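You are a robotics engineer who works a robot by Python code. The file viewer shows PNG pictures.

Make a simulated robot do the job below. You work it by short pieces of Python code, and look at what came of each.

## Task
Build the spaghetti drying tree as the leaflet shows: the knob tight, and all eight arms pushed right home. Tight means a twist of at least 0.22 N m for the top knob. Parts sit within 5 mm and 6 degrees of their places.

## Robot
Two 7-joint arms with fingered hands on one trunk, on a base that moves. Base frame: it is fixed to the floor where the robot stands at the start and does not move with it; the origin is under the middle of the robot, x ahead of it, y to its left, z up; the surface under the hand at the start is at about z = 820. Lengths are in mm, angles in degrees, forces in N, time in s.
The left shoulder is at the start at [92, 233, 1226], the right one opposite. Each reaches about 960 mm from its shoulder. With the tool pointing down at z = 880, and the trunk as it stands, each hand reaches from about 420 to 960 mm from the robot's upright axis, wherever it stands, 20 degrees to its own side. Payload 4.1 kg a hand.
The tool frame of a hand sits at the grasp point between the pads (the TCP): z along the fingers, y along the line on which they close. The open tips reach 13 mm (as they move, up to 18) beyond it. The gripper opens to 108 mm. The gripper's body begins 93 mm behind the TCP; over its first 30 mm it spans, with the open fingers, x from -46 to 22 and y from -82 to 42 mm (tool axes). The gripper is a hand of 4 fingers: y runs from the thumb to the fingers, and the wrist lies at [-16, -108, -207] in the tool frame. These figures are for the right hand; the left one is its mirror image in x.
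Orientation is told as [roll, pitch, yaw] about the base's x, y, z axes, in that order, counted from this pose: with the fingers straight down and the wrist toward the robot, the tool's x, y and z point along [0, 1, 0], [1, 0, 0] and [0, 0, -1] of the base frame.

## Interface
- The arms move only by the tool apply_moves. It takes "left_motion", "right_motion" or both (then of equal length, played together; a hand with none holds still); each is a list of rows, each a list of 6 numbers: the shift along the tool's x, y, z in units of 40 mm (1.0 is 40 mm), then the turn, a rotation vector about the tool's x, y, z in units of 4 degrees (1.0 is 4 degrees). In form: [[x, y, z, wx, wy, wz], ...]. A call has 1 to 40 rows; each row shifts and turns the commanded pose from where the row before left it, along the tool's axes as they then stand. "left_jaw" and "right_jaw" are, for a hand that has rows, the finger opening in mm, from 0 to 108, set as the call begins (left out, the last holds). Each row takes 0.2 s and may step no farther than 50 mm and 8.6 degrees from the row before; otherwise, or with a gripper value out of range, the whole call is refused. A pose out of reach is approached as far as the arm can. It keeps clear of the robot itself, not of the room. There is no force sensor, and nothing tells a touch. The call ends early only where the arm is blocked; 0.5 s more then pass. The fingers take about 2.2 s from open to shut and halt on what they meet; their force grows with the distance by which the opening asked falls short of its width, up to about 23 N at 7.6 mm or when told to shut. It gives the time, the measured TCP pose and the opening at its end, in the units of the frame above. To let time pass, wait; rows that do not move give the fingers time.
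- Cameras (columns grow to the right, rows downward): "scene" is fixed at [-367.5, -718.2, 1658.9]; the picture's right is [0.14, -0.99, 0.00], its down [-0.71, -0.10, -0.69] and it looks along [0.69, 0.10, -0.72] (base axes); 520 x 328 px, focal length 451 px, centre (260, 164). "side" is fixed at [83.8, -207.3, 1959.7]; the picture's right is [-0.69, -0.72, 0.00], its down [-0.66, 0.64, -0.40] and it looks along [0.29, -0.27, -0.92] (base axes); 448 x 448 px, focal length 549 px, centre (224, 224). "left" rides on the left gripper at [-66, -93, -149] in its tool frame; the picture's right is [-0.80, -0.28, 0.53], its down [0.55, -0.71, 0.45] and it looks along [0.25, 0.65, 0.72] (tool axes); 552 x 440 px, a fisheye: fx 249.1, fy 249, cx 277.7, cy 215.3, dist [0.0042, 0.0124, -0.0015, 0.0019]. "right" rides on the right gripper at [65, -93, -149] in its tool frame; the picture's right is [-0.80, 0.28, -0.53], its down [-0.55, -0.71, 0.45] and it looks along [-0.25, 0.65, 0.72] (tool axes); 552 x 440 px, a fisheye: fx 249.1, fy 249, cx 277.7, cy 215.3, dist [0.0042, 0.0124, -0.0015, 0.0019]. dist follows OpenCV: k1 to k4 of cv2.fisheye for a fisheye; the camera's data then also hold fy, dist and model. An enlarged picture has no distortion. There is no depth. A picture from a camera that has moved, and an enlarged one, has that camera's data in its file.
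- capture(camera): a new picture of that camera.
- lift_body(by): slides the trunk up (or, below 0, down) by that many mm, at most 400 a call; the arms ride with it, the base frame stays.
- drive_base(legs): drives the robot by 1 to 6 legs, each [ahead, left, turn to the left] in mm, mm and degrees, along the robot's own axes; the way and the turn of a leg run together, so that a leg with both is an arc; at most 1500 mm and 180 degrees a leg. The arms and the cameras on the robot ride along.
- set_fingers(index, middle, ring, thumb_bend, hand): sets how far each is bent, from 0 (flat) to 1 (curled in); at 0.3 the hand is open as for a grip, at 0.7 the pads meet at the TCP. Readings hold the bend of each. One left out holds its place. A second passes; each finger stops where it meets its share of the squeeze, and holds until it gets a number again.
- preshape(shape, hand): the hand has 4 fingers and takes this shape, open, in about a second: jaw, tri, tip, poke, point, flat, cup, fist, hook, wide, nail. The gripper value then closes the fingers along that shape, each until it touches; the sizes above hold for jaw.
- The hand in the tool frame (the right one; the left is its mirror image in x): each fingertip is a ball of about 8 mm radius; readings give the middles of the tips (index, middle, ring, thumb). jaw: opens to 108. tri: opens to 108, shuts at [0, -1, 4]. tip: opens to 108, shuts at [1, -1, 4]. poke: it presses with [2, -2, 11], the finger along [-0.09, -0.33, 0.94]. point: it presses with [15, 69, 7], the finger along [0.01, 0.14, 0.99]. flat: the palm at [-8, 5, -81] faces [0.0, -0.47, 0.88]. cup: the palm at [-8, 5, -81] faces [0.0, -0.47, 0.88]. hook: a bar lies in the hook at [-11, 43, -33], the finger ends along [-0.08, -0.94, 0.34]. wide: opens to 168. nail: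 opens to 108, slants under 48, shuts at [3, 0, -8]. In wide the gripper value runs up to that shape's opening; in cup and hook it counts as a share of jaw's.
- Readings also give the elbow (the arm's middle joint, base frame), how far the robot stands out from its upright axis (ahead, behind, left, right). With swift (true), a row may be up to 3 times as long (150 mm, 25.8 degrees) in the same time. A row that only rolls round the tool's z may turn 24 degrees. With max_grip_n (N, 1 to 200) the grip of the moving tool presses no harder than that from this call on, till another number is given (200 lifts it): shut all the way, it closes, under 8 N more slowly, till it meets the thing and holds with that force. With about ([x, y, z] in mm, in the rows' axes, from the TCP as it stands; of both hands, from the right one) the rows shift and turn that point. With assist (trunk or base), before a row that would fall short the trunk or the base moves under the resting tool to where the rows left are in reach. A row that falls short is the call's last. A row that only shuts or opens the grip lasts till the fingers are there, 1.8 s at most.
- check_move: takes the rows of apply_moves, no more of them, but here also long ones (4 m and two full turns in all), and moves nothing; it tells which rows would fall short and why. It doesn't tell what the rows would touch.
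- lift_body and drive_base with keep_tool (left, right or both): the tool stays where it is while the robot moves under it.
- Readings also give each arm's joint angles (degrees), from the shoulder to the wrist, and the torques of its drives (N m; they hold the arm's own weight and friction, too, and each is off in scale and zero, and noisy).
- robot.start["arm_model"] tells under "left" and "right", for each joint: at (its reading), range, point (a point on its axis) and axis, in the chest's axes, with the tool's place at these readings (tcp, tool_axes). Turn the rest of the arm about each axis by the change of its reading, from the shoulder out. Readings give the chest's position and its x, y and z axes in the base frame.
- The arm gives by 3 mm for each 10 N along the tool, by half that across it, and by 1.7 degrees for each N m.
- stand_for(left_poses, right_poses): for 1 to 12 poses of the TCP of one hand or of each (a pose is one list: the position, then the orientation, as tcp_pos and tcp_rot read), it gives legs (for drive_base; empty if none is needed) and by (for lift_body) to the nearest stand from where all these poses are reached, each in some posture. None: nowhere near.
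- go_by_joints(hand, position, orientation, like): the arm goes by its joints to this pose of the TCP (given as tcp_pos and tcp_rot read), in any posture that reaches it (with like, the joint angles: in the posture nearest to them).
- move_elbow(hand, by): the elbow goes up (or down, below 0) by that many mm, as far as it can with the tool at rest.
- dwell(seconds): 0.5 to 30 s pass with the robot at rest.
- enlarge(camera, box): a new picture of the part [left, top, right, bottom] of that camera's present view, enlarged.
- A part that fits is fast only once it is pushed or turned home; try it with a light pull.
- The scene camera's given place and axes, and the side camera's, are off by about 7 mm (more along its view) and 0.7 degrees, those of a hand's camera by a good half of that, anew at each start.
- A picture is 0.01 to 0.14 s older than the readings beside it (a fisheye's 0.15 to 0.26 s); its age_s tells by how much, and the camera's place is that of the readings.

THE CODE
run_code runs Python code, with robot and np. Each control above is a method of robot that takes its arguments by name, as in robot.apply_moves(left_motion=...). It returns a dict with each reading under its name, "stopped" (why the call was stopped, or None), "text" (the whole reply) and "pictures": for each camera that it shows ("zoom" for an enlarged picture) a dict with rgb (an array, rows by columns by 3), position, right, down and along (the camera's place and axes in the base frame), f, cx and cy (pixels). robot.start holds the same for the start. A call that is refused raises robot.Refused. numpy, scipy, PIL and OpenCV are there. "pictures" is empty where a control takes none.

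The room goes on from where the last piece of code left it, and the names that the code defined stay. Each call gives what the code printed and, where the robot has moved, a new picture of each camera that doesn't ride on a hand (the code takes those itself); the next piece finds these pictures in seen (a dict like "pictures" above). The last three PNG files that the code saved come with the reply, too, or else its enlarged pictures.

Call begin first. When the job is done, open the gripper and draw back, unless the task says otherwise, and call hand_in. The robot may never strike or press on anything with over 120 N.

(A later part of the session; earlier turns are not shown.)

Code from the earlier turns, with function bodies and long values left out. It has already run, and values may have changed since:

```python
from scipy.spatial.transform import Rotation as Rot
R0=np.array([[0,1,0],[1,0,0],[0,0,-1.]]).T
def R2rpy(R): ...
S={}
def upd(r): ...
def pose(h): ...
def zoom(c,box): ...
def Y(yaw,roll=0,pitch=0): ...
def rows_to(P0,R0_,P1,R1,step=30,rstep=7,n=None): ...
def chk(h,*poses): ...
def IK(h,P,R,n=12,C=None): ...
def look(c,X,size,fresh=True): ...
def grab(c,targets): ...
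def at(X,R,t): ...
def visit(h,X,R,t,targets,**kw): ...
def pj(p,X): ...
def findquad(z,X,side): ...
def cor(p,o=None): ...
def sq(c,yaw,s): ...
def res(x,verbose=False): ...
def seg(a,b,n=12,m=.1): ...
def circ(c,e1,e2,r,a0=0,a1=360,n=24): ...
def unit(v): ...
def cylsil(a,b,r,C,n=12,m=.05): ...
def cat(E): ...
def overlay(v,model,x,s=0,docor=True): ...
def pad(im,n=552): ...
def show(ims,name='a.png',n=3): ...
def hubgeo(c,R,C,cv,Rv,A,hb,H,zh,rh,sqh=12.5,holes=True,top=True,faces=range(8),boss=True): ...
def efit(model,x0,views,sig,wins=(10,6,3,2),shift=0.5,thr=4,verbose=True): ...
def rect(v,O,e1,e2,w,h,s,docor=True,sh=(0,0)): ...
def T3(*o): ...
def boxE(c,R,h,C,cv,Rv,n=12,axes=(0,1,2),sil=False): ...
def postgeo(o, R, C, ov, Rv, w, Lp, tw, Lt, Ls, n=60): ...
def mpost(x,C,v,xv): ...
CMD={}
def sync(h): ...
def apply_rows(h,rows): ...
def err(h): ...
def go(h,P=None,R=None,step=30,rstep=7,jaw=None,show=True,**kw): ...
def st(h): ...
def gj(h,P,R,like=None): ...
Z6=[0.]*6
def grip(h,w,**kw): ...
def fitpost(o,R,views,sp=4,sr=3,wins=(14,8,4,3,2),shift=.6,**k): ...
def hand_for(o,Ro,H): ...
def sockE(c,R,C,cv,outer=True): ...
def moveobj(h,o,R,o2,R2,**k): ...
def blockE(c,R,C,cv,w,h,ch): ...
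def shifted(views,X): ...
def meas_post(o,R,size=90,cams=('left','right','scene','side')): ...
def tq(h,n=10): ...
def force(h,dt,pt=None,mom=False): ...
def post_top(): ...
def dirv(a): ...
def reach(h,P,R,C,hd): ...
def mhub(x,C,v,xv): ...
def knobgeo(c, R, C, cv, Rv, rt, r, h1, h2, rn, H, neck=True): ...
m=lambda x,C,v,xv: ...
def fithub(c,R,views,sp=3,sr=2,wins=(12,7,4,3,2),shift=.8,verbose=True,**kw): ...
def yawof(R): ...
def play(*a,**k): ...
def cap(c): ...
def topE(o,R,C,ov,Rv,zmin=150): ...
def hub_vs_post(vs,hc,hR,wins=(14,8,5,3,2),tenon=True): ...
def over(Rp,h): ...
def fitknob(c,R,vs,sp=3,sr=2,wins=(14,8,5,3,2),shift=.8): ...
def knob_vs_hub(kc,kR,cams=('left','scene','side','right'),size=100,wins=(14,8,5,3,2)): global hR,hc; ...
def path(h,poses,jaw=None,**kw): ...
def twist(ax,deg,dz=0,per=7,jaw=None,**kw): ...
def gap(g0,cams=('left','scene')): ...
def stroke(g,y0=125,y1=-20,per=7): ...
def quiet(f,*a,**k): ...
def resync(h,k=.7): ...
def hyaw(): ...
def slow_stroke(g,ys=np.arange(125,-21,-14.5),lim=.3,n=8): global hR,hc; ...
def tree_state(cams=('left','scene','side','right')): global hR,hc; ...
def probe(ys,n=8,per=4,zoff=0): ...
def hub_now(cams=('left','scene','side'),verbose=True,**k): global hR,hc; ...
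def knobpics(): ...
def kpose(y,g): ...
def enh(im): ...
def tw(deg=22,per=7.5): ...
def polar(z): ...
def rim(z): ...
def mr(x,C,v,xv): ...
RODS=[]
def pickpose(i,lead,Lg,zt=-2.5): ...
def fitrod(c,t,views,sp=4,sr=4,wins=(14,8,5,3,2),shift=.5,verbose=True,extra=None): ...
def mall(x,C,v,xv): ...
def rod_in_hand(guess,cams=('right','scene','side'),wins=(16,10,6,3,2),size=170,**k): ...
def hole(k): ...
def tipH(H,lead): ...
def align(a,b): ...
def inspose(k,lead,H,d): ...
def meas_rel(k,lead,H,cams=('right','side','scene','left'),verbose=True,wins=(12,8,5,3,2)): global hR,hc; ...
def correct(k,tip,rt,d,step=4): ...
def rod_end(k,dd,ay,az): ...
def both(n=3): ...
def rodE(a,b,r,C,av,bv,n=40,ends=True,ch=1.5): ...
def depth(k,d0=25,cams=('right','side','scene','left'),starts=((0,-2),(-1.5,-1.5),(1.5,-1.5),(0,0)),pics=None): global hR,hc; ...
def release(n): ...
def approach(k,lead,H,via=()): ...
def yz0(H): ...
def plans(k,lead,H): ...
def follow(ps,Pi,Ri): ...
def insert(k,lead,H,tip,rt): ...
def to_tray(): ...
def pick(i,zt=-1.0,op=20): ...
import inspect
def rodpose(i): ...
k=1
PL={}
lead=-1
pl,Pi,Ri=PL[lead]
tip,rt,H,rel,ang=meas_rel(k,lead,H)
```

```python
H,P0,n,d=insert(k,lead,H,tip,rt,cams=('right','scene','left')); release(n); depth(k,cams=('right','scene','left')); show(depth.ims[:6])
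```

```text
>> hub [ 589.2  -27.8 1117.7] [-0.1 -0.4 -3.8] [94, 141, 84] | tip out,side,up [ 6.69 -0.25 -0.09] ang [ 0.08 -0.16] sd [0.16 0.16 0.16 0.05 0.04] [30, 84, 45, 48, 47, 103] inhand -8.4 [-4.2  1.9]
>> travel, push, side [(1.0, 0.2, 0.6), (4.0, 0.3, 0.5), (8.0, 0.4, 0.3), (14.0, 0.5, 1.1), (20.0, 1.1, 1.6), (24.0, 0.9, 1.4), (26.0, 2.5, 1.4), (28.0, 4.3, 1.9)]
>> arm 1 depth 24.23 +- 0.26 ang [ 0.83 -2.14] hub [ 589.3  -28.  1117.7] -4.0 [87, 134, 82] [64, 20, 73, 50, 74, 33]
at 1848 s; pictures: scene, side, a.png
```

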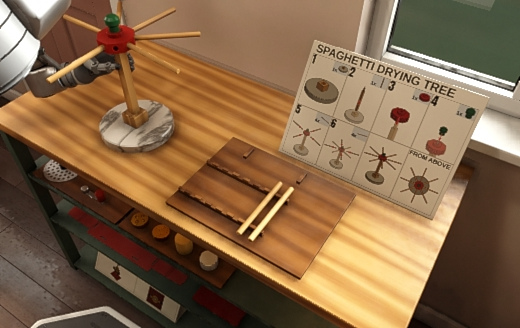

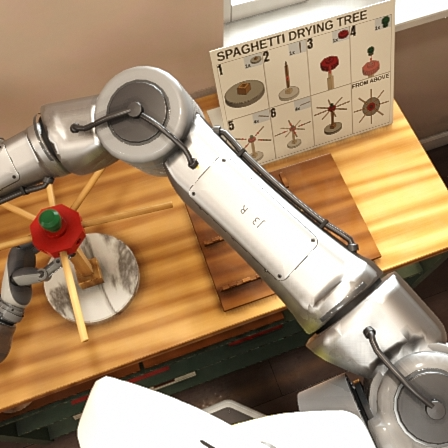

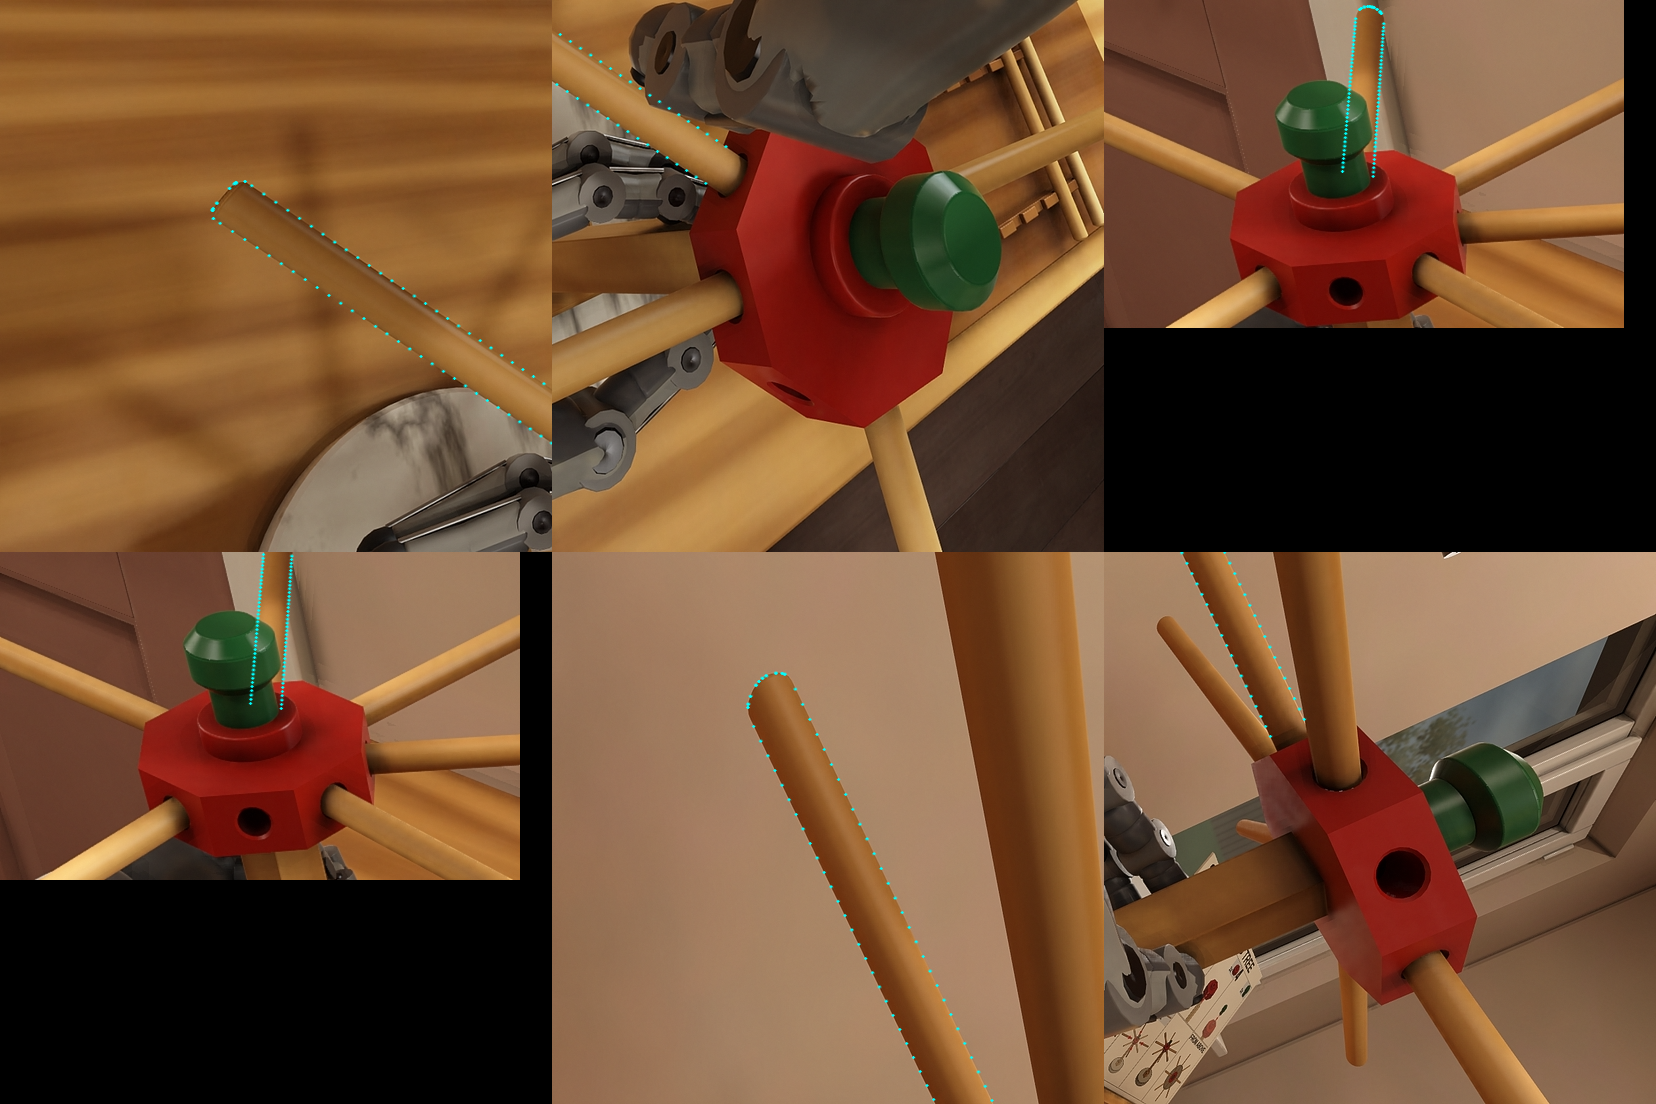

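```python
P,R=CMD['right']
ps=[(np.r_[P[:2],1205],R),(np.array([600,-330,1205.]),Y(10)),(np.array([560,-400,1100.]),Y(40)),(np.array([540,-440,980.]),Y(88))]
print(chk('right',*ps,([505,-475,850],Y(91))))
if chk('right',*ps,([505,-475,850],Y(91)),([505,-505,850],Y(91))).startswith('every'):
    for p,r in ps:
        rr=go('right',p,r,step=30,rstep=6)
        if rr.get('stopped') or np.linalg.norm(err('right')[:3])>6: raise RuntimeError('short')
    H=pick(6,zt=0.6,op=20);show(efit.ims)
    k=5;PL={}
    for lead in (1,-1):
        PL[lead]=plans(k,lead,H);pl,Pi,Ri=PL[lead];print(lead,Pi,R2rpy(Ri));
        for p in pl: print([(a.round(),round(yawof(b@R0.T))) for a,b in p])
```

```text
every row is in reach
right fingertips at the last pose, as now bent (base frame): [[285.0, -610.0, 845.0], [302.0, -617.0, 846.0], [319.0, -622.0, 850.0], [277.0, -656.0, 847.0]]
right P [ 680.    45.5 1204.1] rpy [ -1.    0.1 -43.3] err [-0.8  -0.73 -0.9   0.05 -0.    0.29] w 30.5 q [103.   3. -90.  73.  77. -99. 132.] elb [ 484. -216. 1473.]
right P [ 600.8 -330.9 1206.4] rpy [ 0.2 -0.1 10.1] err [ 0.85 -0.85  1.4   0.21 -0.06  0.1 ] w 30.5 q [  89.   77. -100.  139.   44.  -59.   88.] elb [ 352. -667. 1511.]
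right P [ 560.8 -402.1 1099.4] rpy [ 0.2 -0.1 40.3] err [ 0.77 -2.11 -0.6   0.22  0.05  0.3 ] w 30.5 q [  76.   86. -109.  132.   34.  -24.   55.] elb [ 289. -710. 1480.]
right P [ 543.3 -442.3  980.2] rpy [-0.1  0.3 88. ] err [ 3.3  -2.25  0.2  -0.3  -0.09  0.  ] w 30.5 q [  90.   67. -148.  104.   20.   25.   33.] elb [ 391. -635. 1480.]
>> rod 6 shift [ 0.8  0.2 -1.4] [(91, 120), (73, 120), (79, 120)] thumb [-1.5, -19.3, 3.4]
>> at pick [ 0.2  1.4  0.6 -0.1 -0.   0. ] [-0.   0.2 -0.5]
>> t 1874.7 rod in hand: centre x -8.0 y,z at x=0 [-3.   1.3] slope [ 0.09 -0.02] [(86, 120), (76, 120), (74, 120)] [0.68, 0.69, 0.7, 0.66]
>> t 1880.7 rod in hand: centre x -7.8 y,z at x=0 [-2.5  1.2] slope [ 0.07 -0.04] [(83, 120), (75, 120), (70, 120)] [0.68, 0.69, 0.7, 0.66]
>> creep -0.1 -0.025 ok False
Traceback (most recent call last):
  File "code121", line 8, in <module>
    H=pick(6,zt=0.6,op=20);show(efit.ims)
  File "code106", line 29, in pick
    raise RuntimeError('grip not steady; rod set back')
RuntimeError: grip not steady; rod set back
at 1885 s; pictures: scene, side, 3783_zoom.png, 3785_zoom.png, 3787_zoom.png
```

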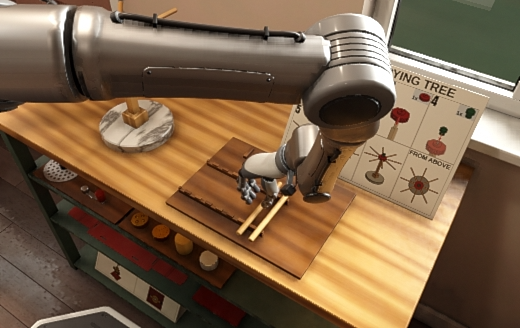

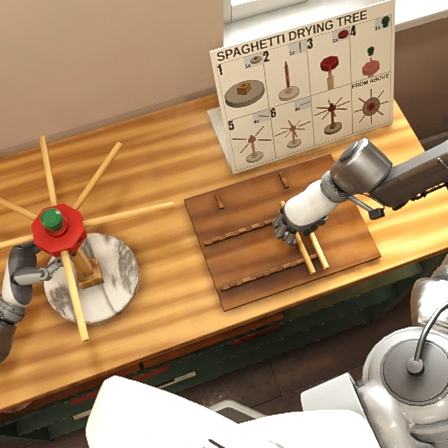

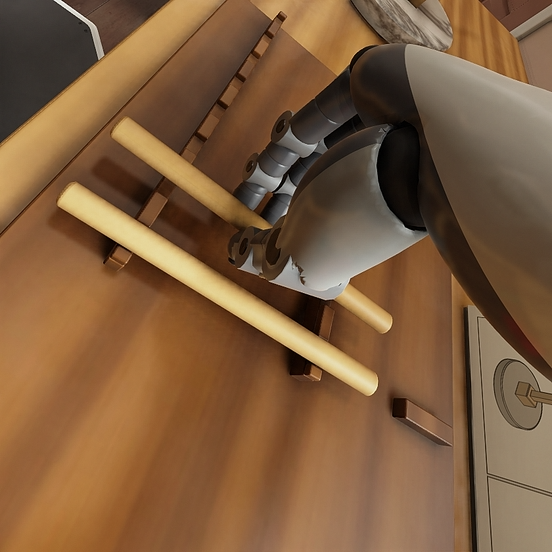

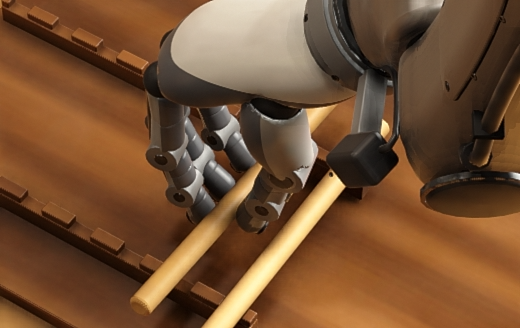

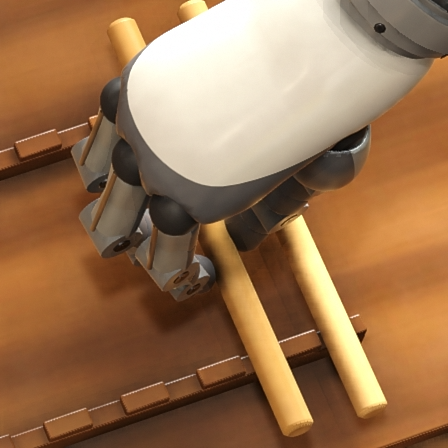

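```python
st('right')
c,t=rodpose(6)
vs=[look(cm,c,200) for cm in ('right','scene','side')]
c3,t3=fitrod(c,t,vs,sp=3,sr=3);print(c3,t3,np.degrees(np.arctan2(t3[1],t3[0])))
if abs(c3[1]-c[1])<1.5 and abs(t3[2])<.02 and abs(c3[2]-849.3)<1.5:
    RODS[6][0]=c3[0]+.6
    H=pick(6,zt=0.8,op=20);show(efit.ims)
    k=5;PL={}
    for lead in (1,-1):
        PL[lead]=plans(k,lead,H);pl,Pi,Ri=PL[lead];print(lead,Pi,R2rpy(Ri));
        for p in pl: print([(a.round(),round(yawof(b@R0.T))) for a,b in p])
else: show(efit.ims)
```

```text
right P [ 504.4 -473.7  878.4] rpy [-0.   0.1 91.2] err [-0.57 -0.62 -0.55 -0.1  -0.    0.04] w 19.8 q [  64.   68. -128.   90.    1.   28.   38.] elb [ 359. -672. 1374.]
fit [-0.22  0.65 -1.06  0.13  0.06] sd [0.34 0.29 0.45 0.06 0.13] inl [(88, 120), (85, 120), (76, 120)] sh [[1.0, -0.4], [0.2, 0.5], [0.8, 0.3]]
[ 514.29 -475.78  849.38] [ 1.   -0.03  0.  ] -1.7116594094054869
>> rod 6 shift [-0.7  0.3 -1.1] [(87, 120), (78, 120), (85, 120)] thumb [-0.2, -18.2, 3.3]
>> at pick [ 0.3  0.3 -0.9 -0.1 -0.   0. ] [ 0.1  0.3 -0.2]
>> t 1902.3 rod in hand: centre x -8.4 y,z at x=0 [-2.7  2.7] slope [ 0.08 -0.01] [(80, 120), (71, 120), (72, 120)] [0.69, 0.7, 0.7, 0.64]
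>> t 1908.3 rod in hand: centre x -8.2 y,z at x=0 [-2.6  2.9] slope [ 0.07 -0.03] [(87, 120), (68, 120), (72, 120)] [0.69, 0.7, 0.7, 0.64]
>> creep 0.18 -0.016 ok False
Traceback (most recent call last):
  File "code122", line 7, in <module>
    H=pick(6,zt=0.8,op=20);show(efit.ims)
  File "code106", line 29, in pick
    raise RuntimeError('grip not steady; rod set back')
RuntimeError: grip not steady; rod set back
at 1913 s; pictures: scene, side, 3833_zoom.png, 3835_zoom.png, 3837_zoom.png
```

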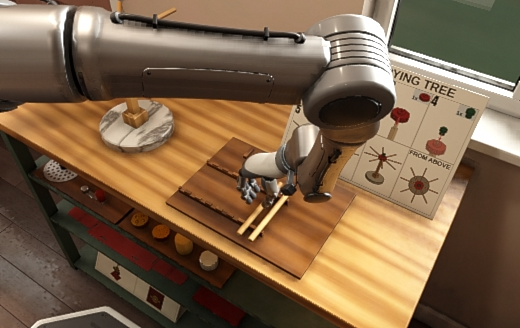

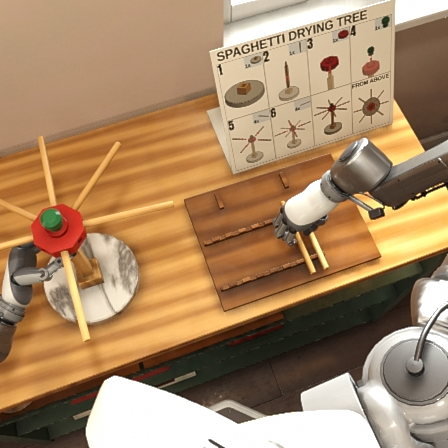

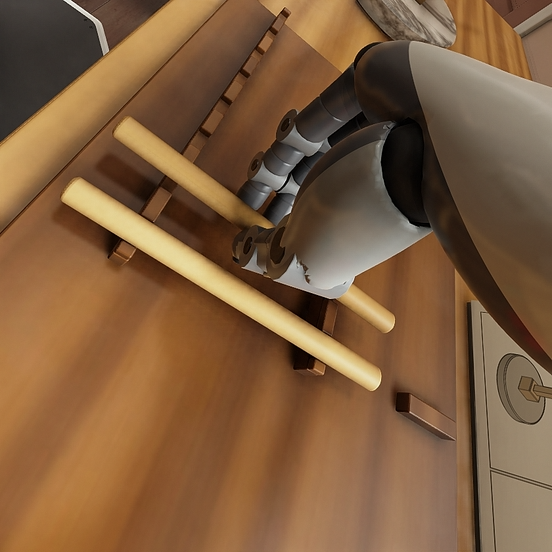

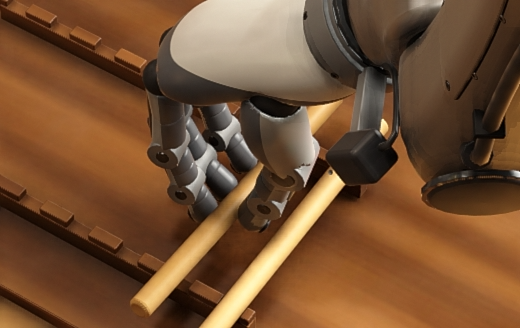

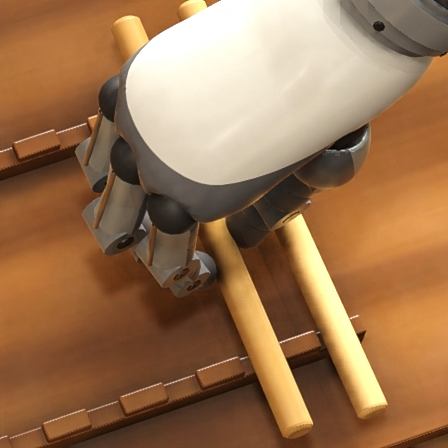

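```python
c,t=rodpose(6)
vs=[look(cm,c,200) for cm in ('right','scene','side')]
c3,t3=fitrod(c,t,vs,sp=3,sr=3);print(c3,t3,np.degrees(np.arctan2(t3[1],t3[0])))
if abs(c3[1]-c[1])<1.5 and abs(t3[2])<.02 and abs(c3[2]-849.3)<1.5:
    RODS[6][0]=c3[0]+1.5
    H=pick(6,zt=0.2,op=20);show(efit.ims)
    k=5;PL={}
    for lead in (1,-1):
        PL[lead]=plans(k,lead,H);pl,Pi,Ri=PL[lead];print(lead,Pi,R2rpy(Ri));
        for p in pl: print([(a.round(),round(yawof(b@R0.T))) for a,b in p])
else: show(efit.ims)
```

```text
fit [-0.46 -0.55 -1.78  0.    0.19] sd [0.33 0.28 0.43 0.06 0.13] inl [(91, 120), (82, 120), (81, 120)] sh [[0.6, 0.0], [-0.2, 0.1], [0.8, 0.3]]
[ 514.42 -476.98  848.65] [ 1.   -0.03  0.  ] -1.8403659263677026
>> rod 6 shift [-1.7 -0.3 -0.7] [(88, 120), (75, 120), (79, 120)] thumb [-0.2, -19.3, 2.6]
>> at pick [ 1.  -0.4 -0.6 -0.   0.1  0.1] [ 0.   0.2 -0.1]
>> t 1928.5 rod in hand: centre x -8.5 y,z at x=0 [-3.1  1.9] slope [ 0.07 -0.01] [(87, 120), (71, 120), (64, 120)] [0.69, 0.7, 0.7, 0.66]
>> t 1934.5 rod in hand: centre x -7.8 y,z at x=0 [-3.4  2.2] slope [ 0.06 -0.02] [(85, 120), (68, 120), (69, 120)] [0.7, 0.7, 0.7, 0.66]
>> creep 0.29 -0.013 ok True
0 right hand would fall short: row 9, 10, 11, 12, 13, 14, 15, 16, 17, 18, 19 (row 9: joint 6, 7 at its end (1 is at the shoulder); s
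1 right hand would fall short: row 18, 19, 20 (row 18: the arm would meet the robot's body; short by 23.0 mm and 0.0 degrees; anothe
2 right hand would fall short: row 23, 24, 25 (row 23: the arm would meet the robot's body; short by 23.0 mm and 0.0 degrees; anothe
3 right hand would fall short: row 16, 17, 18 (row 16: the arm would meet the robot's body; short by 23.0 mm and 0.0 degrees; anothe
4 right hand would fall short: row 19 (row 19: the arm would meet the robot's body; short by 7.0 mm and 5.0 degrees; another posture
5 every row is in reach
1 [ 486.17 -122.4  1106.14] [ -1.02   0.01 -45.54]
[(array([ 540., -473.,  960.]), 91), (array([ 660., -400., 1050.]), 20), (array([ 660., -330., 1205.]), 0), (array([ 486., -122., 1205.]), -46)]
0 every row is in reach
1 every row is in reach
2 every row is in reach
3 every row is in reach
4 every row is in reach
5 every row is in reach
-1 [ 469.4  -127.88 1106.05] [ -1.63   0.07 134.46]
[(array([ 540., -473.,  960.]), 91), (array([ 600., -380., 1205.]), 108), (array([ 469., -128., 1205.]), 134)]
[(array([ 540., -473.,  960.]), 91), (array([ 660., -400., 1100.]), 50), (array([ 660., -330., 1205.]), 20), (array([ 640., -100., 1205.]), 90), (array([ 469., -128., 1205.]), 134)]
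[(array([ 540., -473.,  960.]), 91), (array([ 660., -380., 1205.]), 60), (array([ 660.,  -30., 1205.]), 60), (array([ 469., -128., 1205.]), 134)]
[(array([ 540., -473.,  960.]), 91), (array([ 560., -400., 1100.]), 40), (array([ 600., -330., 1205.]), 10), (array([ 469., -128., 1205.]), 134)]
[(array([ 540., -473.,  960.]), 91), (array([ 660., -380., 1205.]), 80), (array([ 640.,    0., 1205.]), 80), (array([ 620.,   80., 1205.]), 107), (array([ 469., -128., 1205.]), 134)]
[(array([ 540., -473.,  960.]), 91), (array([ 660., -400., 1050.]), 20), (array([ 660., -330., 1205.]), 0), (array([ 469., -128., 1205.]), 134)]
at 1935 s; pictures: scene, side, a.png
```

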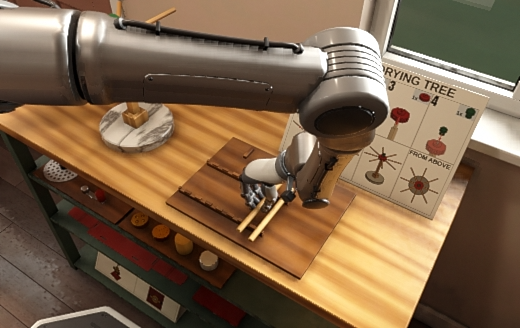

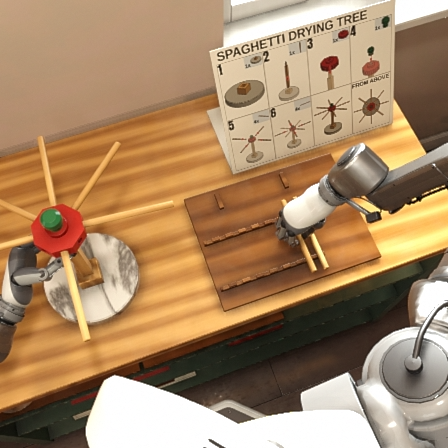

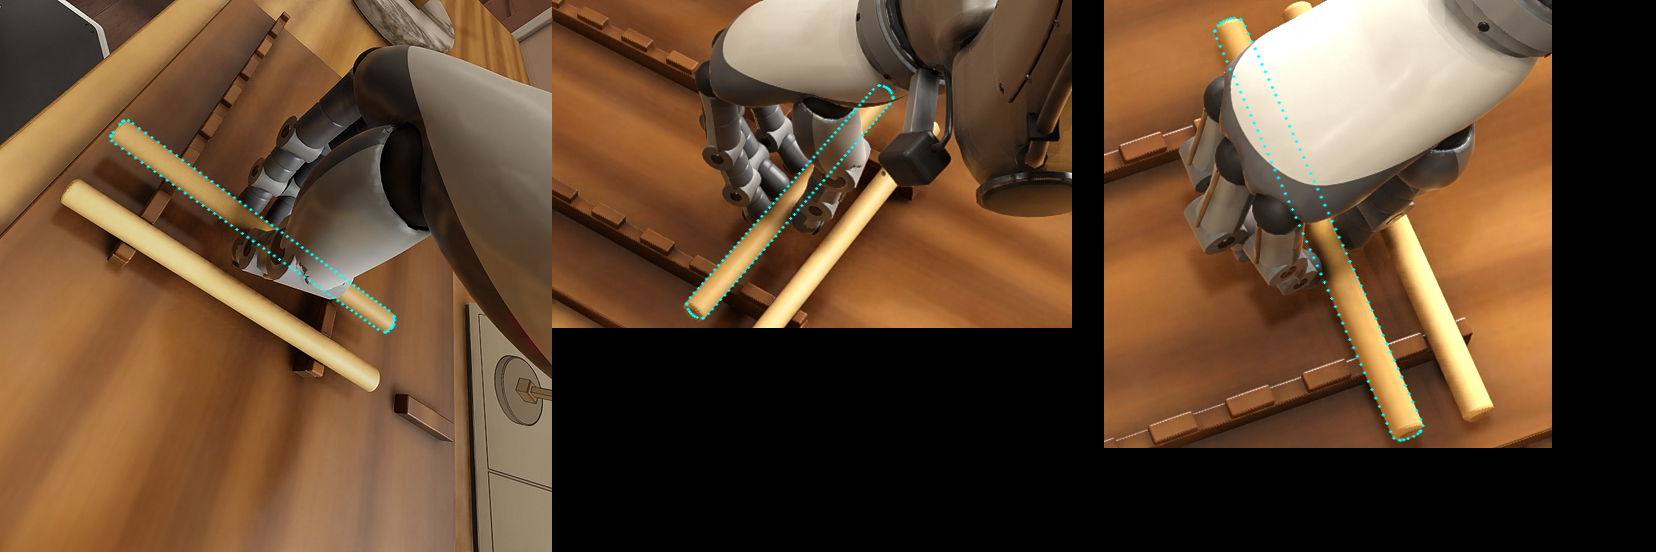

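```python
for j in range(3):
    upd(robot.dwell(seconds=7));H=rod_in_hand(H,wins=(8,5,3,2),verbose=False,sp=2,sr=2);print((H[1]/H[1][0]).tolist())
```

```text
>> t 1941.5 rod in hand: centre x -7.8 y,z at x=0 [-3.3  2.1] slope [ 0.07 -0.02] [(82, 120), (68, 120), (71, 120)] [0.69, 0.7, 0.7, 0.65]
[1.0, 0.07521054608007079, -0.019073398060531335]
>> t 1948.5 rod in hand: centre x -7.8 y,z at x=0 [-3.4  2.2] slope [ 0.08 -0.02] [(82, 120), (67, 120), (72, 120)] [0.69, 0.7, 0.71, 0.65]
[1.0, 0.07568381858703761, -0.01823512002757092]
>> t 1955.5 rod in hand: centre x -7.4 y,z at x=0 [-3.5  2.4] slope [ 0.02 -0.04] [(82, 120), (69, 120), (73, 120)] [0.69, 0.69, 0.7, 0.68]
[1.0, 0.02073968042296925, -0.04052230862962482]
at 1956 s; pictures: scene, side, 3917_zoom.png, 3919_zoom.png, 3921_zoom.png
```

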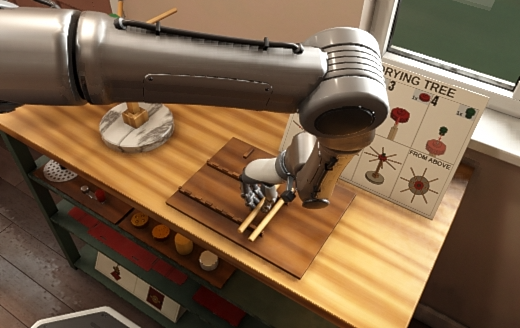

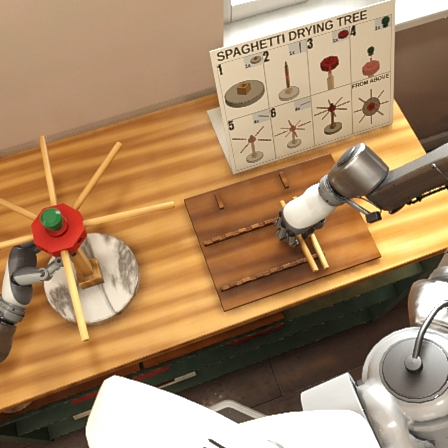

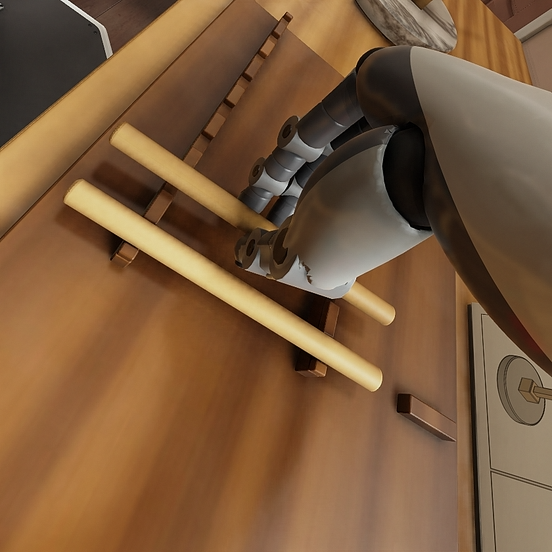

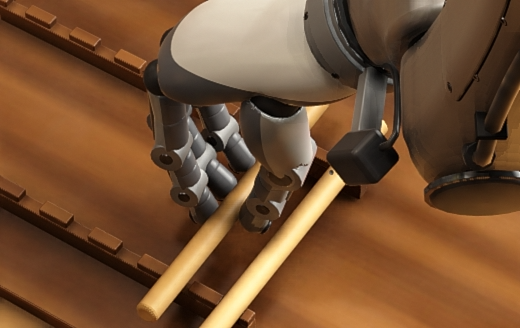

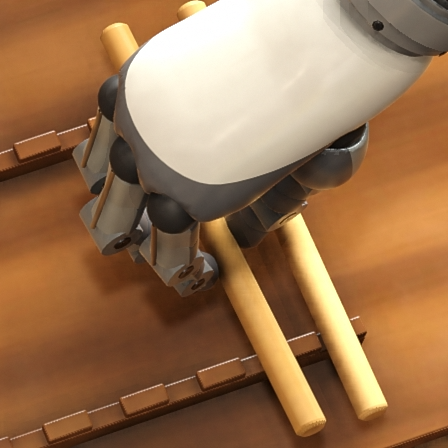

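```python
def put_back(i,H):
    c,t=rodpose(i);c[2]=850.0
    P,R=CMD['right'];a=R@H[1];a=a*np.sign(a@t);ax=np.cross(a,t);R2=Rot.from_rotvec(ax).as_matrix()@R
    P2=c-R2@H[0];E=err('right')[:3]
    go('right',P2-E+[0,0,4],R2,step=3,show=False);go('right',P2-E,R2,step=2,show=False)
    play('right',[Z6]*3,jaw=20);go('right',P2+[0,0,28],R2,step=6,show=False);go('right',None,Y(91.2),show=False)
RODS[6][0]=514.5
put_back(6,H)
c,t=rodpose(6)
vs=[look(cm,c,200) for cm in ('right','scene','side')]
c3,t3=fitrod(c,t,vs,sp=3,sr=3);print(c3,t3,np.degrees(np.arctan2(t3[1],t3[0])))
if abs(c3[1]-c[1])<1.5 and abs(t3[2])<.02 and abs(c3[2]-849.3)<1.5:
    RODS[6][0]=c3[0]+1.0
    H=pick(6,zt=-0.5,op=20);show(efit.ims)
    for j in range(2):
        upd(robot.dwell(seconds=7));H=rod_in_hand(H,wins=(8,5,3,2),verbose=False,sp=2,sr=2);print((H[1]/H[1][0]).round(3).tolist())
else: show(efit.ims)
```

```text
fit [ 0.06 -0.34 -1.5   0.03  0.23] sd [0.32 0.28 0.42 0.06 0.13] inl [(92, 120), (83, 120), (78, 120)] sh [[0.2, -0.1], [-0.1, -0.0], [0.5, -0.1]]
[ 514.56 -476.77  848.93] [ 1.   -0.03  0.  ] -1.806754080845611
>> rod 6 shift [-0.4 -0.4 -1.4] [(89, 120), (81, 120), (79, 120)] thumb [-1.6, -19.2, 4.4]
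>> at pick [-0.4 -0.8  1.  -0.2 -0.1 -0.2] [ 0.1  0.5 -0.3]
>> t 1977.7 rod in hand: centre x -9.2 y,z at x=0 [-2.2  1.2] slope [ 0.1  -0.01] [(86, 120), (70, 120), (75, 120)] [0.68, 0.69, 0.7, 0.69]
>> t 1983.7 rod in hand: centre x -9.6 y,z at x=0 [-2.5  0.4] slope [ 0.11 -0.02] [(86, 120), (62, 120), (75, 120)] [0.69, 0.7, 0.7, 0.66]
>> creep -0.79 -0.01 ok False
Traceback (most recent call last):
  File "code125", line 14, in <module>
    H=pick(6,zt=-0.5,op=20);show(efit.ims)
  File "code106", line 29, in pick
    raise RuntimeError('grip not steady; rod set back')
RuntimeError: grip not steady; rod set back
at 1988 s; pictures: scene, side, 3969_zoom.png, 3971_zoom.png, 3973_zoom.png
```

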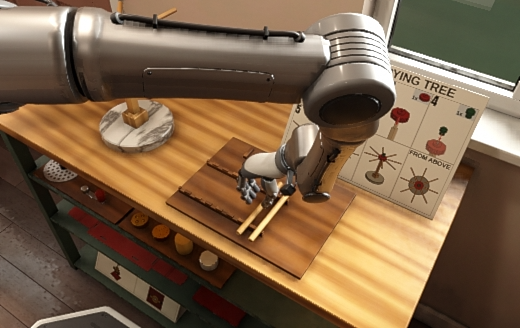

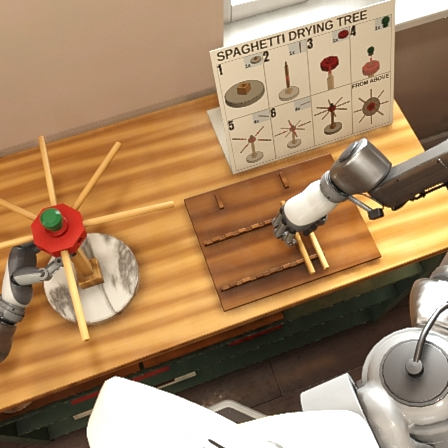

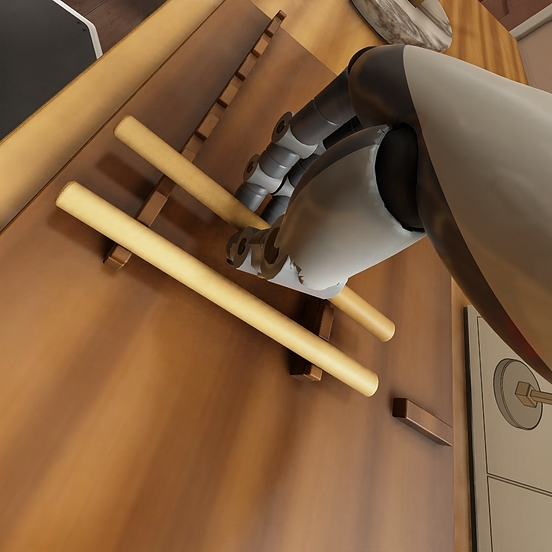

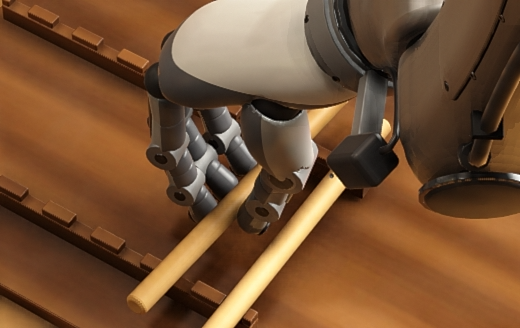

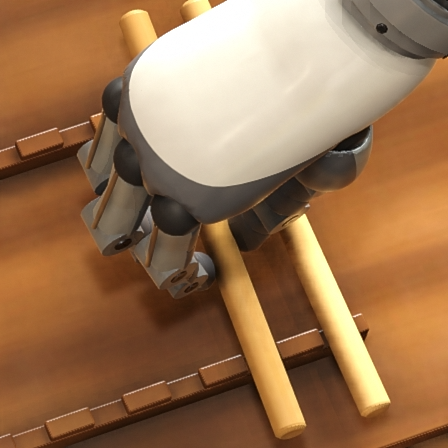

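```python
def rod_px(H):
    P,R=pose('right');v=look('right',P+R@H[0],170);P,R=pose('right')
    c,t=fitrod(P+R@H[0],R@H[1],[v],sp=2,sr=2,wins=(8,5,3,2),shift=.01,verbose=False)
    t=t*np.sign(t@(R@H[1]));C=R.T@(v['position']-P)
    e=[R.T@(c+s*t*90-P) for s in(-1,1)];e0=[H[0]+s*H[1]*90 for s in(-1,1)]
    out=[]
    for a,b in zip(e,e0):
        ray=unit(b-C);a2=C+(a-C)*np.linalg.norm(b-C)/((a-C)@ray);out.append(a2-b)
    return np.array(out),efit.q[0][0]
PICK_SRC=inspect.getsource(pick)
src=PICK_SRC[:PICK_SRC.index("    upd(robot.dwell(seconds=6))")].replace('def pick(','def pick2(')+'''    for j in range(4):
        if j: upd(robot.dwell(seconds=5))
        e,q=rod_px(H);print(j,e.round(2).tolist(),q,S['right_bend'],S['right_grip_width'])
    return rod_in_hand(H,wins=(8,5,3,2),verbose=False,sp=2,sr=2)
'''
exec(src)
c,t=rodpose(6)
vs=[look(cm,c,200) for cm in ('right','scene','side')]
c3,t3=fitrod(c,t,vs,sp=3,sr=3);print(c3,t3,np.degrees(np.arctan2(t3[1],t3[0])))
if abs(c3[1]-c[1])<1.5 and abs(t3[2])<.02 and abs(c3[2]-849.3)<1.5:
    RODS[6][0]=c3[0]+1.0
    H=pick2(6,zt=-0.2,op=20);show(efit.ims)
else: show(efit.ims)
```

```text
fit [-1.77 -0.13 -0.99 -0.63  0.15] sd [0.32 0.28 0.42 0.06 0.12] inl [(91, 120), (88, 120), (77, 120)] sh [[-0.3, -0.1], [-0.0, -0.2], [-0.0, -0.2]]
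[ 513.79 -476.56  849.44] [ 1.   -0.04  0.  ] -2.4709421369046485
>> rod 6 shift [ 0.6  0.1 -0.6] [(91, 120), (76, 120), (78, 120)] thumb [-0.6, -18.9, 3.2]
>> at pick [ 0.3  0.7  1.2 -0.2 -0.  -0.1] [ 0.5  0.7 -0.5]
>> t 2004.2 rod in hand: centre x -9.0 y,z at x=0 [-2.2  1.4] slope [ 0.11 -0.02] [(83, 120), (72, 120), (72, 120)] [0.69, 0.7, 0.7, 0.65]
0 [[-0.49, 0.54, -0.31], [-0.44, 0.53, -0.75]] 83 [0.69, 0.7, 0.7, 0.65] 7.7
1 [[-0.75, 1.15, -0.69], [-0.6, -0.94, -0.15]] 83 [0.69, 0.7, 0.71, 0.65] 7.2
2 [[-0.7, 1.45, -0.89], [-0.52, -1.26, 0.1]] 86 [0.69, 0.7, 0.71, 0.65] 7.1
3 [[-0.79, 2.1, -1.32], [-0.43, -1.55, 0.35]] 84 [0.69, 0.7, 0.71, 0.65] 7.3
>> t 2019.2 rod in hand: centre x -9.1 y,z at x=0 [-2.5  1.3] slope [ 0.13 -0.04] [(84, 120), (73, 120), (73, 120)] [0.69, 0.7, 0.71, 0.65]
at 2019 s; pictures: scene, side, a.png
```

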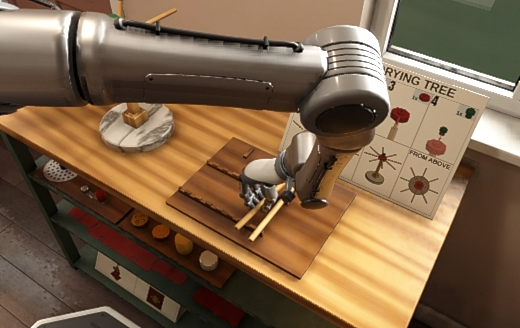

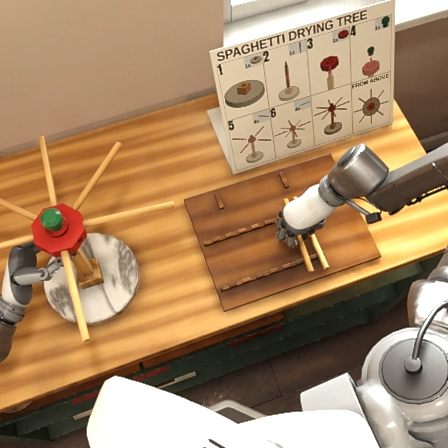

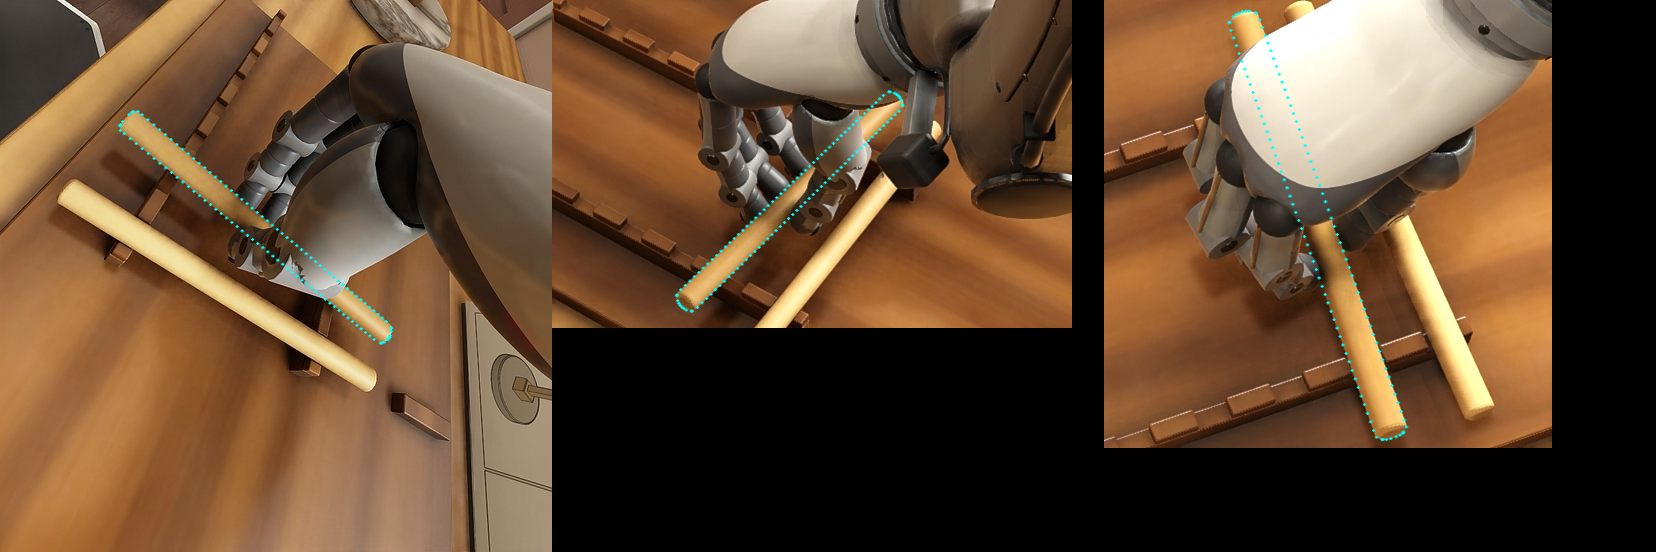

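```python
for j in range(4):
    if j: upd(robot.dwell(seconds=5))
    e,q=rod_px(H);print(j,e.round(2).tolist(),q,S['right_bend'],S['right_grip_width'])
H=rod_in_hand(H,wins=(8,5,3,2),verbose=False,sp=2,sr=2)
k,lead=5,-1
pl,Pi,Ri=plans(k,lead,H);print(lead,Pi,R2rpy(Ri));
for p in pl: print([(a.round(),round(yawof(b@R0.T))) for a,b in p])
```

```text
0 [[-0.56, 0.58, -0.33], [-0.5, 0.53, -0.8]] 85 [0.69, 0.7, 0.71, 0.65] 7.3
1 [[-0.52, 0.58, -0.34], [-0.33, 0.38, -0.54]] 85 [0.69, 0.7, 0.71, 0.65] 7.0
2 [[-0.56, 1.22, -0.78], [-0.27, 0.0, -0.29]] 85 [0.69, 0.7, 0.71, 0.65] 6.5
3 [[-0.56, 1.54, -0.99], [-0.16, -0.21, -0.06]] 83 [0.69, 0.7, 0.71, 0.65] 6.5
>> t 2034.2 rod in hand: centre x -9.2 y,z at x=0 [-2.6  0.7] slope [ 0.14 -0.05] [(81, 120), (73, 120), (73, 120)] [0.69, 0.7, 0.71, 0.65]
0 every row is in reach
1 every row is in reach
2 every row is in reach
3 every row is in reach
4 every row is in reach
5 every row is in reach
-1 [ 468.81 -129.51 1104.54] [ -3.16   0.25 138.7 ]
[(array([ 540., -473.,  960.]), 91), (array([ 600., -380., 1205.]), 108), (array([ 469., -130., 1205.]), 139)]
[(array([ 540., -473.,  960.]), 91), (array([ 660., -400., 1100.]), 50), (array([ 660., -330., 1205.]), 20), (array([ 640., -100., 1205.]), 90), (array([ 469., -130., 1205.]), 139)]
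[(array([ 540., -473.,  960.]), 91), (array([ 660., -380., 1205.]), 60), (array([ 660.,  -30., 1205.]), 60), (array([ 469., -130., 1205.]), 139)]
[(array([ 540., -473.,  960.]), 91), (array([ 560., -400., 1100.]), 40), (array([ 600., -330., 1205.]), 10), (array([ 469., -130., 1205.]), 139)]
[(array([ 540., -473.,  960.]), 91), (array([ 660., -380., 1205.]), 80), (array([ 640.,    0., 1205.]), 80), (array([ 620.,   80., 1205.]), 109), (array([ 469., -130., 1205.]), 139)]
[(array([ 540., -473.,  960.]), 91), (array([ 660., -400., 1050.]), 20), (array([ 660., -330., 1205.]), 0), (array([ 469., -130., 1205.]), 139)]
at 2034 s; pictures: scene, side, 4047_zoom.png, 4049_zoom.png, 4051_zoom.png
```

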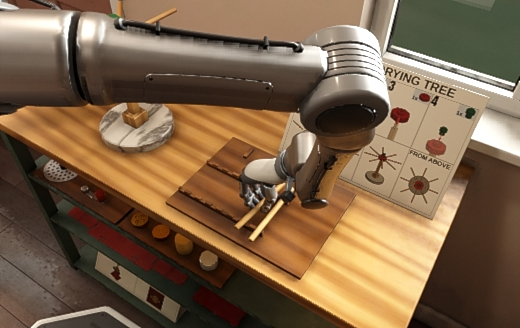

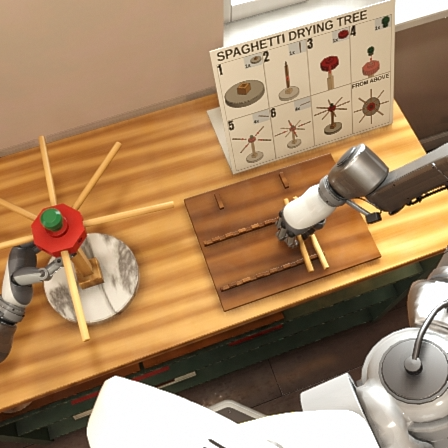

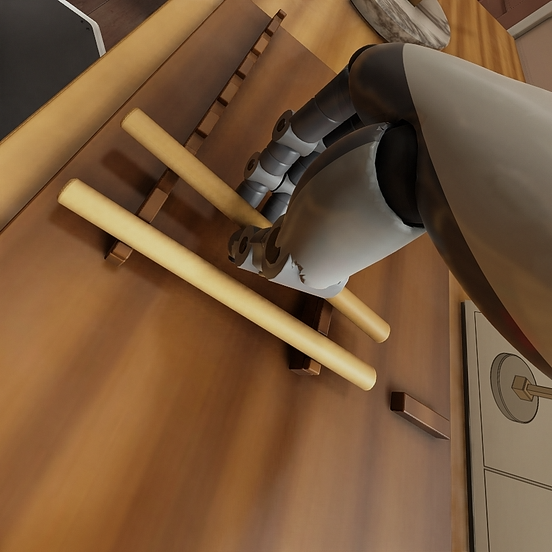

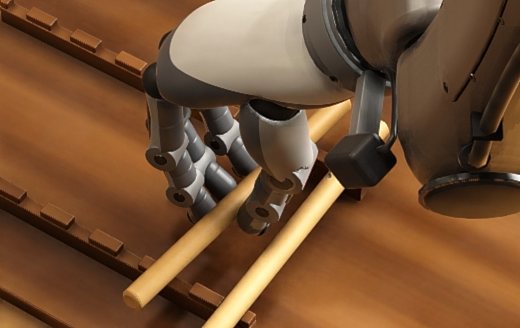

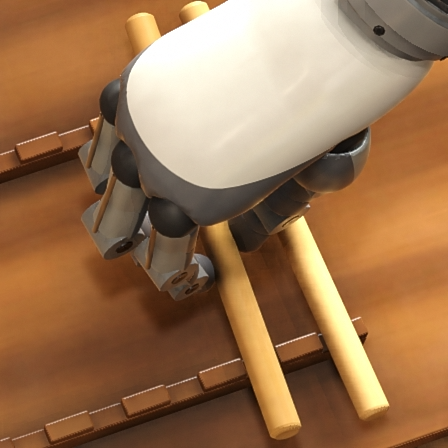

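```python
RODS[6][0]=514.5
put_back(6,H)
src=PICK_SRC[:PICK_SRC.index("    upd(robot.dwell(seconds=6))")].replace('def pick(i,zt=-1.0,op=20):','def pick2(i,zt=0,op=20,phi=0.9,nw=3):').replace("R=Y(x[3]+93);","R=Y(x[3]+93)@Rot.from_euler('y',phi,degrees=True).as_matrix();")+'''    for j in range(nw):
        if j: upd(robot.dwell(seconds=4))
        e,q=rod_px(H);print(j,e.round(2).tolist(),q,S['right_bend'],S['right_grip_width'])
    return rod_in_hand(H,wins=(8,5,3,2),verbose=False,sp=2,sr=2)
'''
exec(src)
c,t=rodpose(6)
vs=[look(cm,c,200) for cm in ('right','scene','side')]
c3,t3=fitrod(c,t,vs,sp=3,sr=3);print(c3,t3,np.degrees(np.arctan2(t3[1],t3[0])))
if abs(c3[1]-c[1])<1.5 and abs(t3[2])<.02 and abs(c3[2]-849.3)<1.5:
    RODS[6][0]=c3[0]+1.0
    H=pick2(6,zt=-0.1,op=20);show(efit.ims)
else: show(efit.ims)
```

```text
fit [-0.43  0.5  -1.05  0.32  0.09] sd [0.32 0.28 0.42 0.05 0.12] inl [(86, 120), (91, 120), (82, 120)] sh [[0.3, -0.4], [0.1, 0.2], [0.4, -0.1]]
[ 514.07 -475.93  849.38] [ 1.   -0.03  0.  ] -1.5211626344437985
>> rod 6 shift [-0.4  0.9 -0.2] [(86, 120), (76, 120), (83, 120)] thumb [0.0, -16.9, 2.2]
>> at pick [-1.2  0.2 -0.2  0.1 -0.2  0.1] [0.3 0.7 0.2]
>> t 2056.2 rod in hand: centre x -8.6 y,z at x=0 [-5.2 -0.3] slope [0.06 0.  ] [(85, 120), (75, 120), (76, 120)] [0.7, 0.7, 0.71, 0.65]
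0 [[-0.19, 0.41, -0.23], [-0.18, 0.41, -0.42]] 85 [0.7, 0.7, 0.71, 0.65] 4.5
1 [[-0.08, 0.46, -0.28], [-0.05, 0.47, -0.31]] 87 [0.7, 0.7, 0.71, 0.65] 3.9
2 [[0.08, 0.44, -0.28], [0.27, 0.58, -0.02]] 86 [0.7, 0.7, 0.71, 0.64] 5.2
>> t 2064.2 rod in hand: centre x -8.5 y,z at x=0 [-5.3 -0.1] slope [0.06 0.  ] [(78, 120), (78, 120), (73, 120)] [0.7, 0.7, 0.71, 0.64]
at 2064 s; pictures: scene, side, a.png
```

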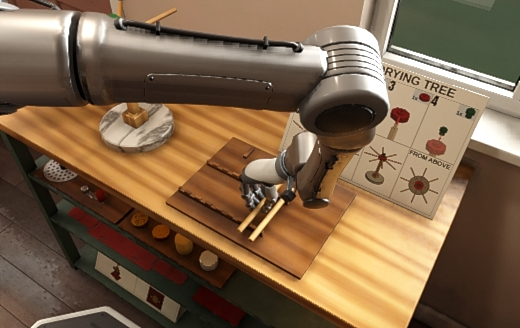

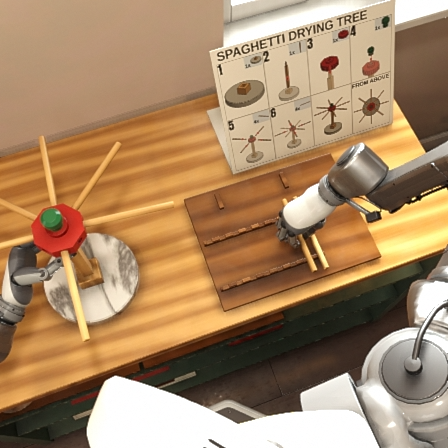

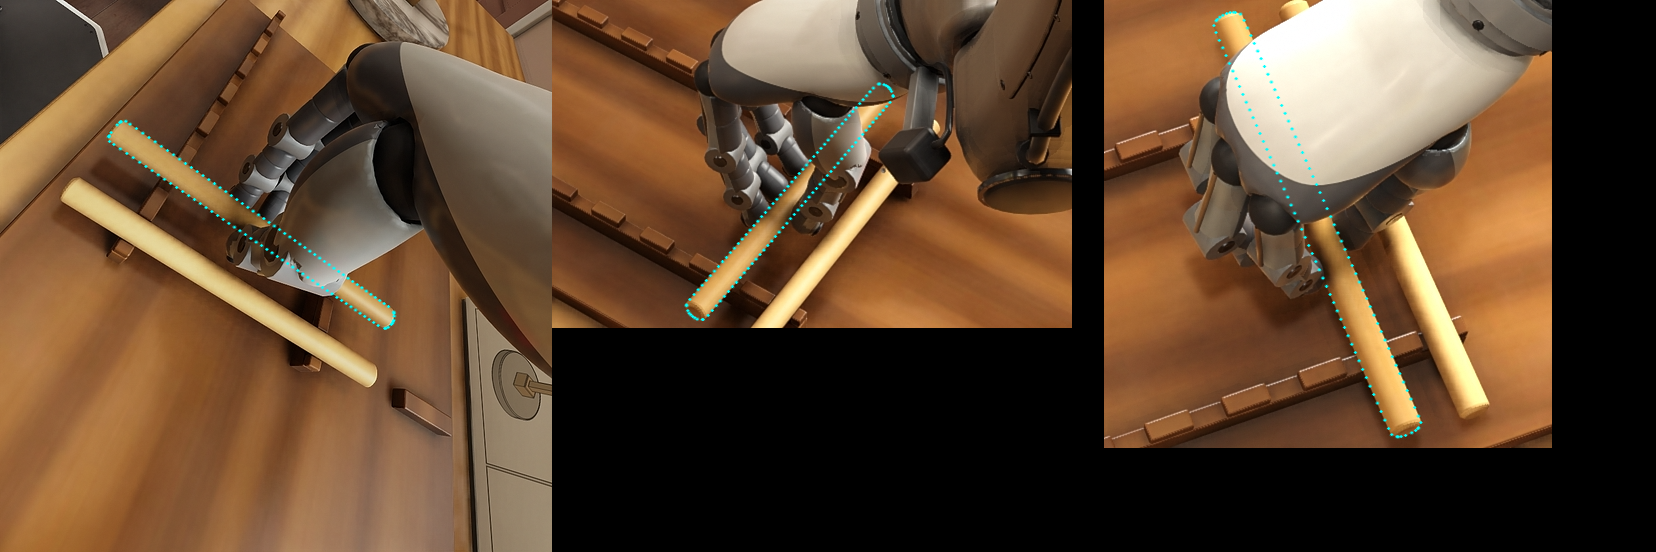

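```python
k,lead=5,-1
pl,Pi,Ri=plans(k,lead,H)
assert np.allclose(pl[0][1][0],[600,-380,1205])
follow(pl[0],Pi,Ri)
tip,rt,H,rel,ang=meas_rel(k,lead,H); show(meas_rel.ims)
```

```text
0 every row is in reach
1 every row is in reach
2 every row is in reach
3 every row is in reach
4 every row is in reach
5 every row is in reach
right P [ 466.6 -128.2 1102.3] rpy [  0.3   0.3 134.3] err [-1.08 -1.26 -1.43 -0.49  0.11 -0.24] w 4.7 q [  98.   40. -119.  104.  -30.   38.   81.] elb [ 494. -466. 1498.]
>> hub [ 589.6  -28.9 1117.8] [-0.1 -0.6 -4.2] [128, 120, 79, 79] | tip out,side,up [15.85 -1.13 -3.07] ang [0.2  1.95] sd [0.13 0.17 0.17 0.05 0.06] [28, 83, 15, 50, 16, 80, 51, 88] inhand -9.9 [-4.7 -1.4]
at 2075 s; pictures: scene, side, a.png
```

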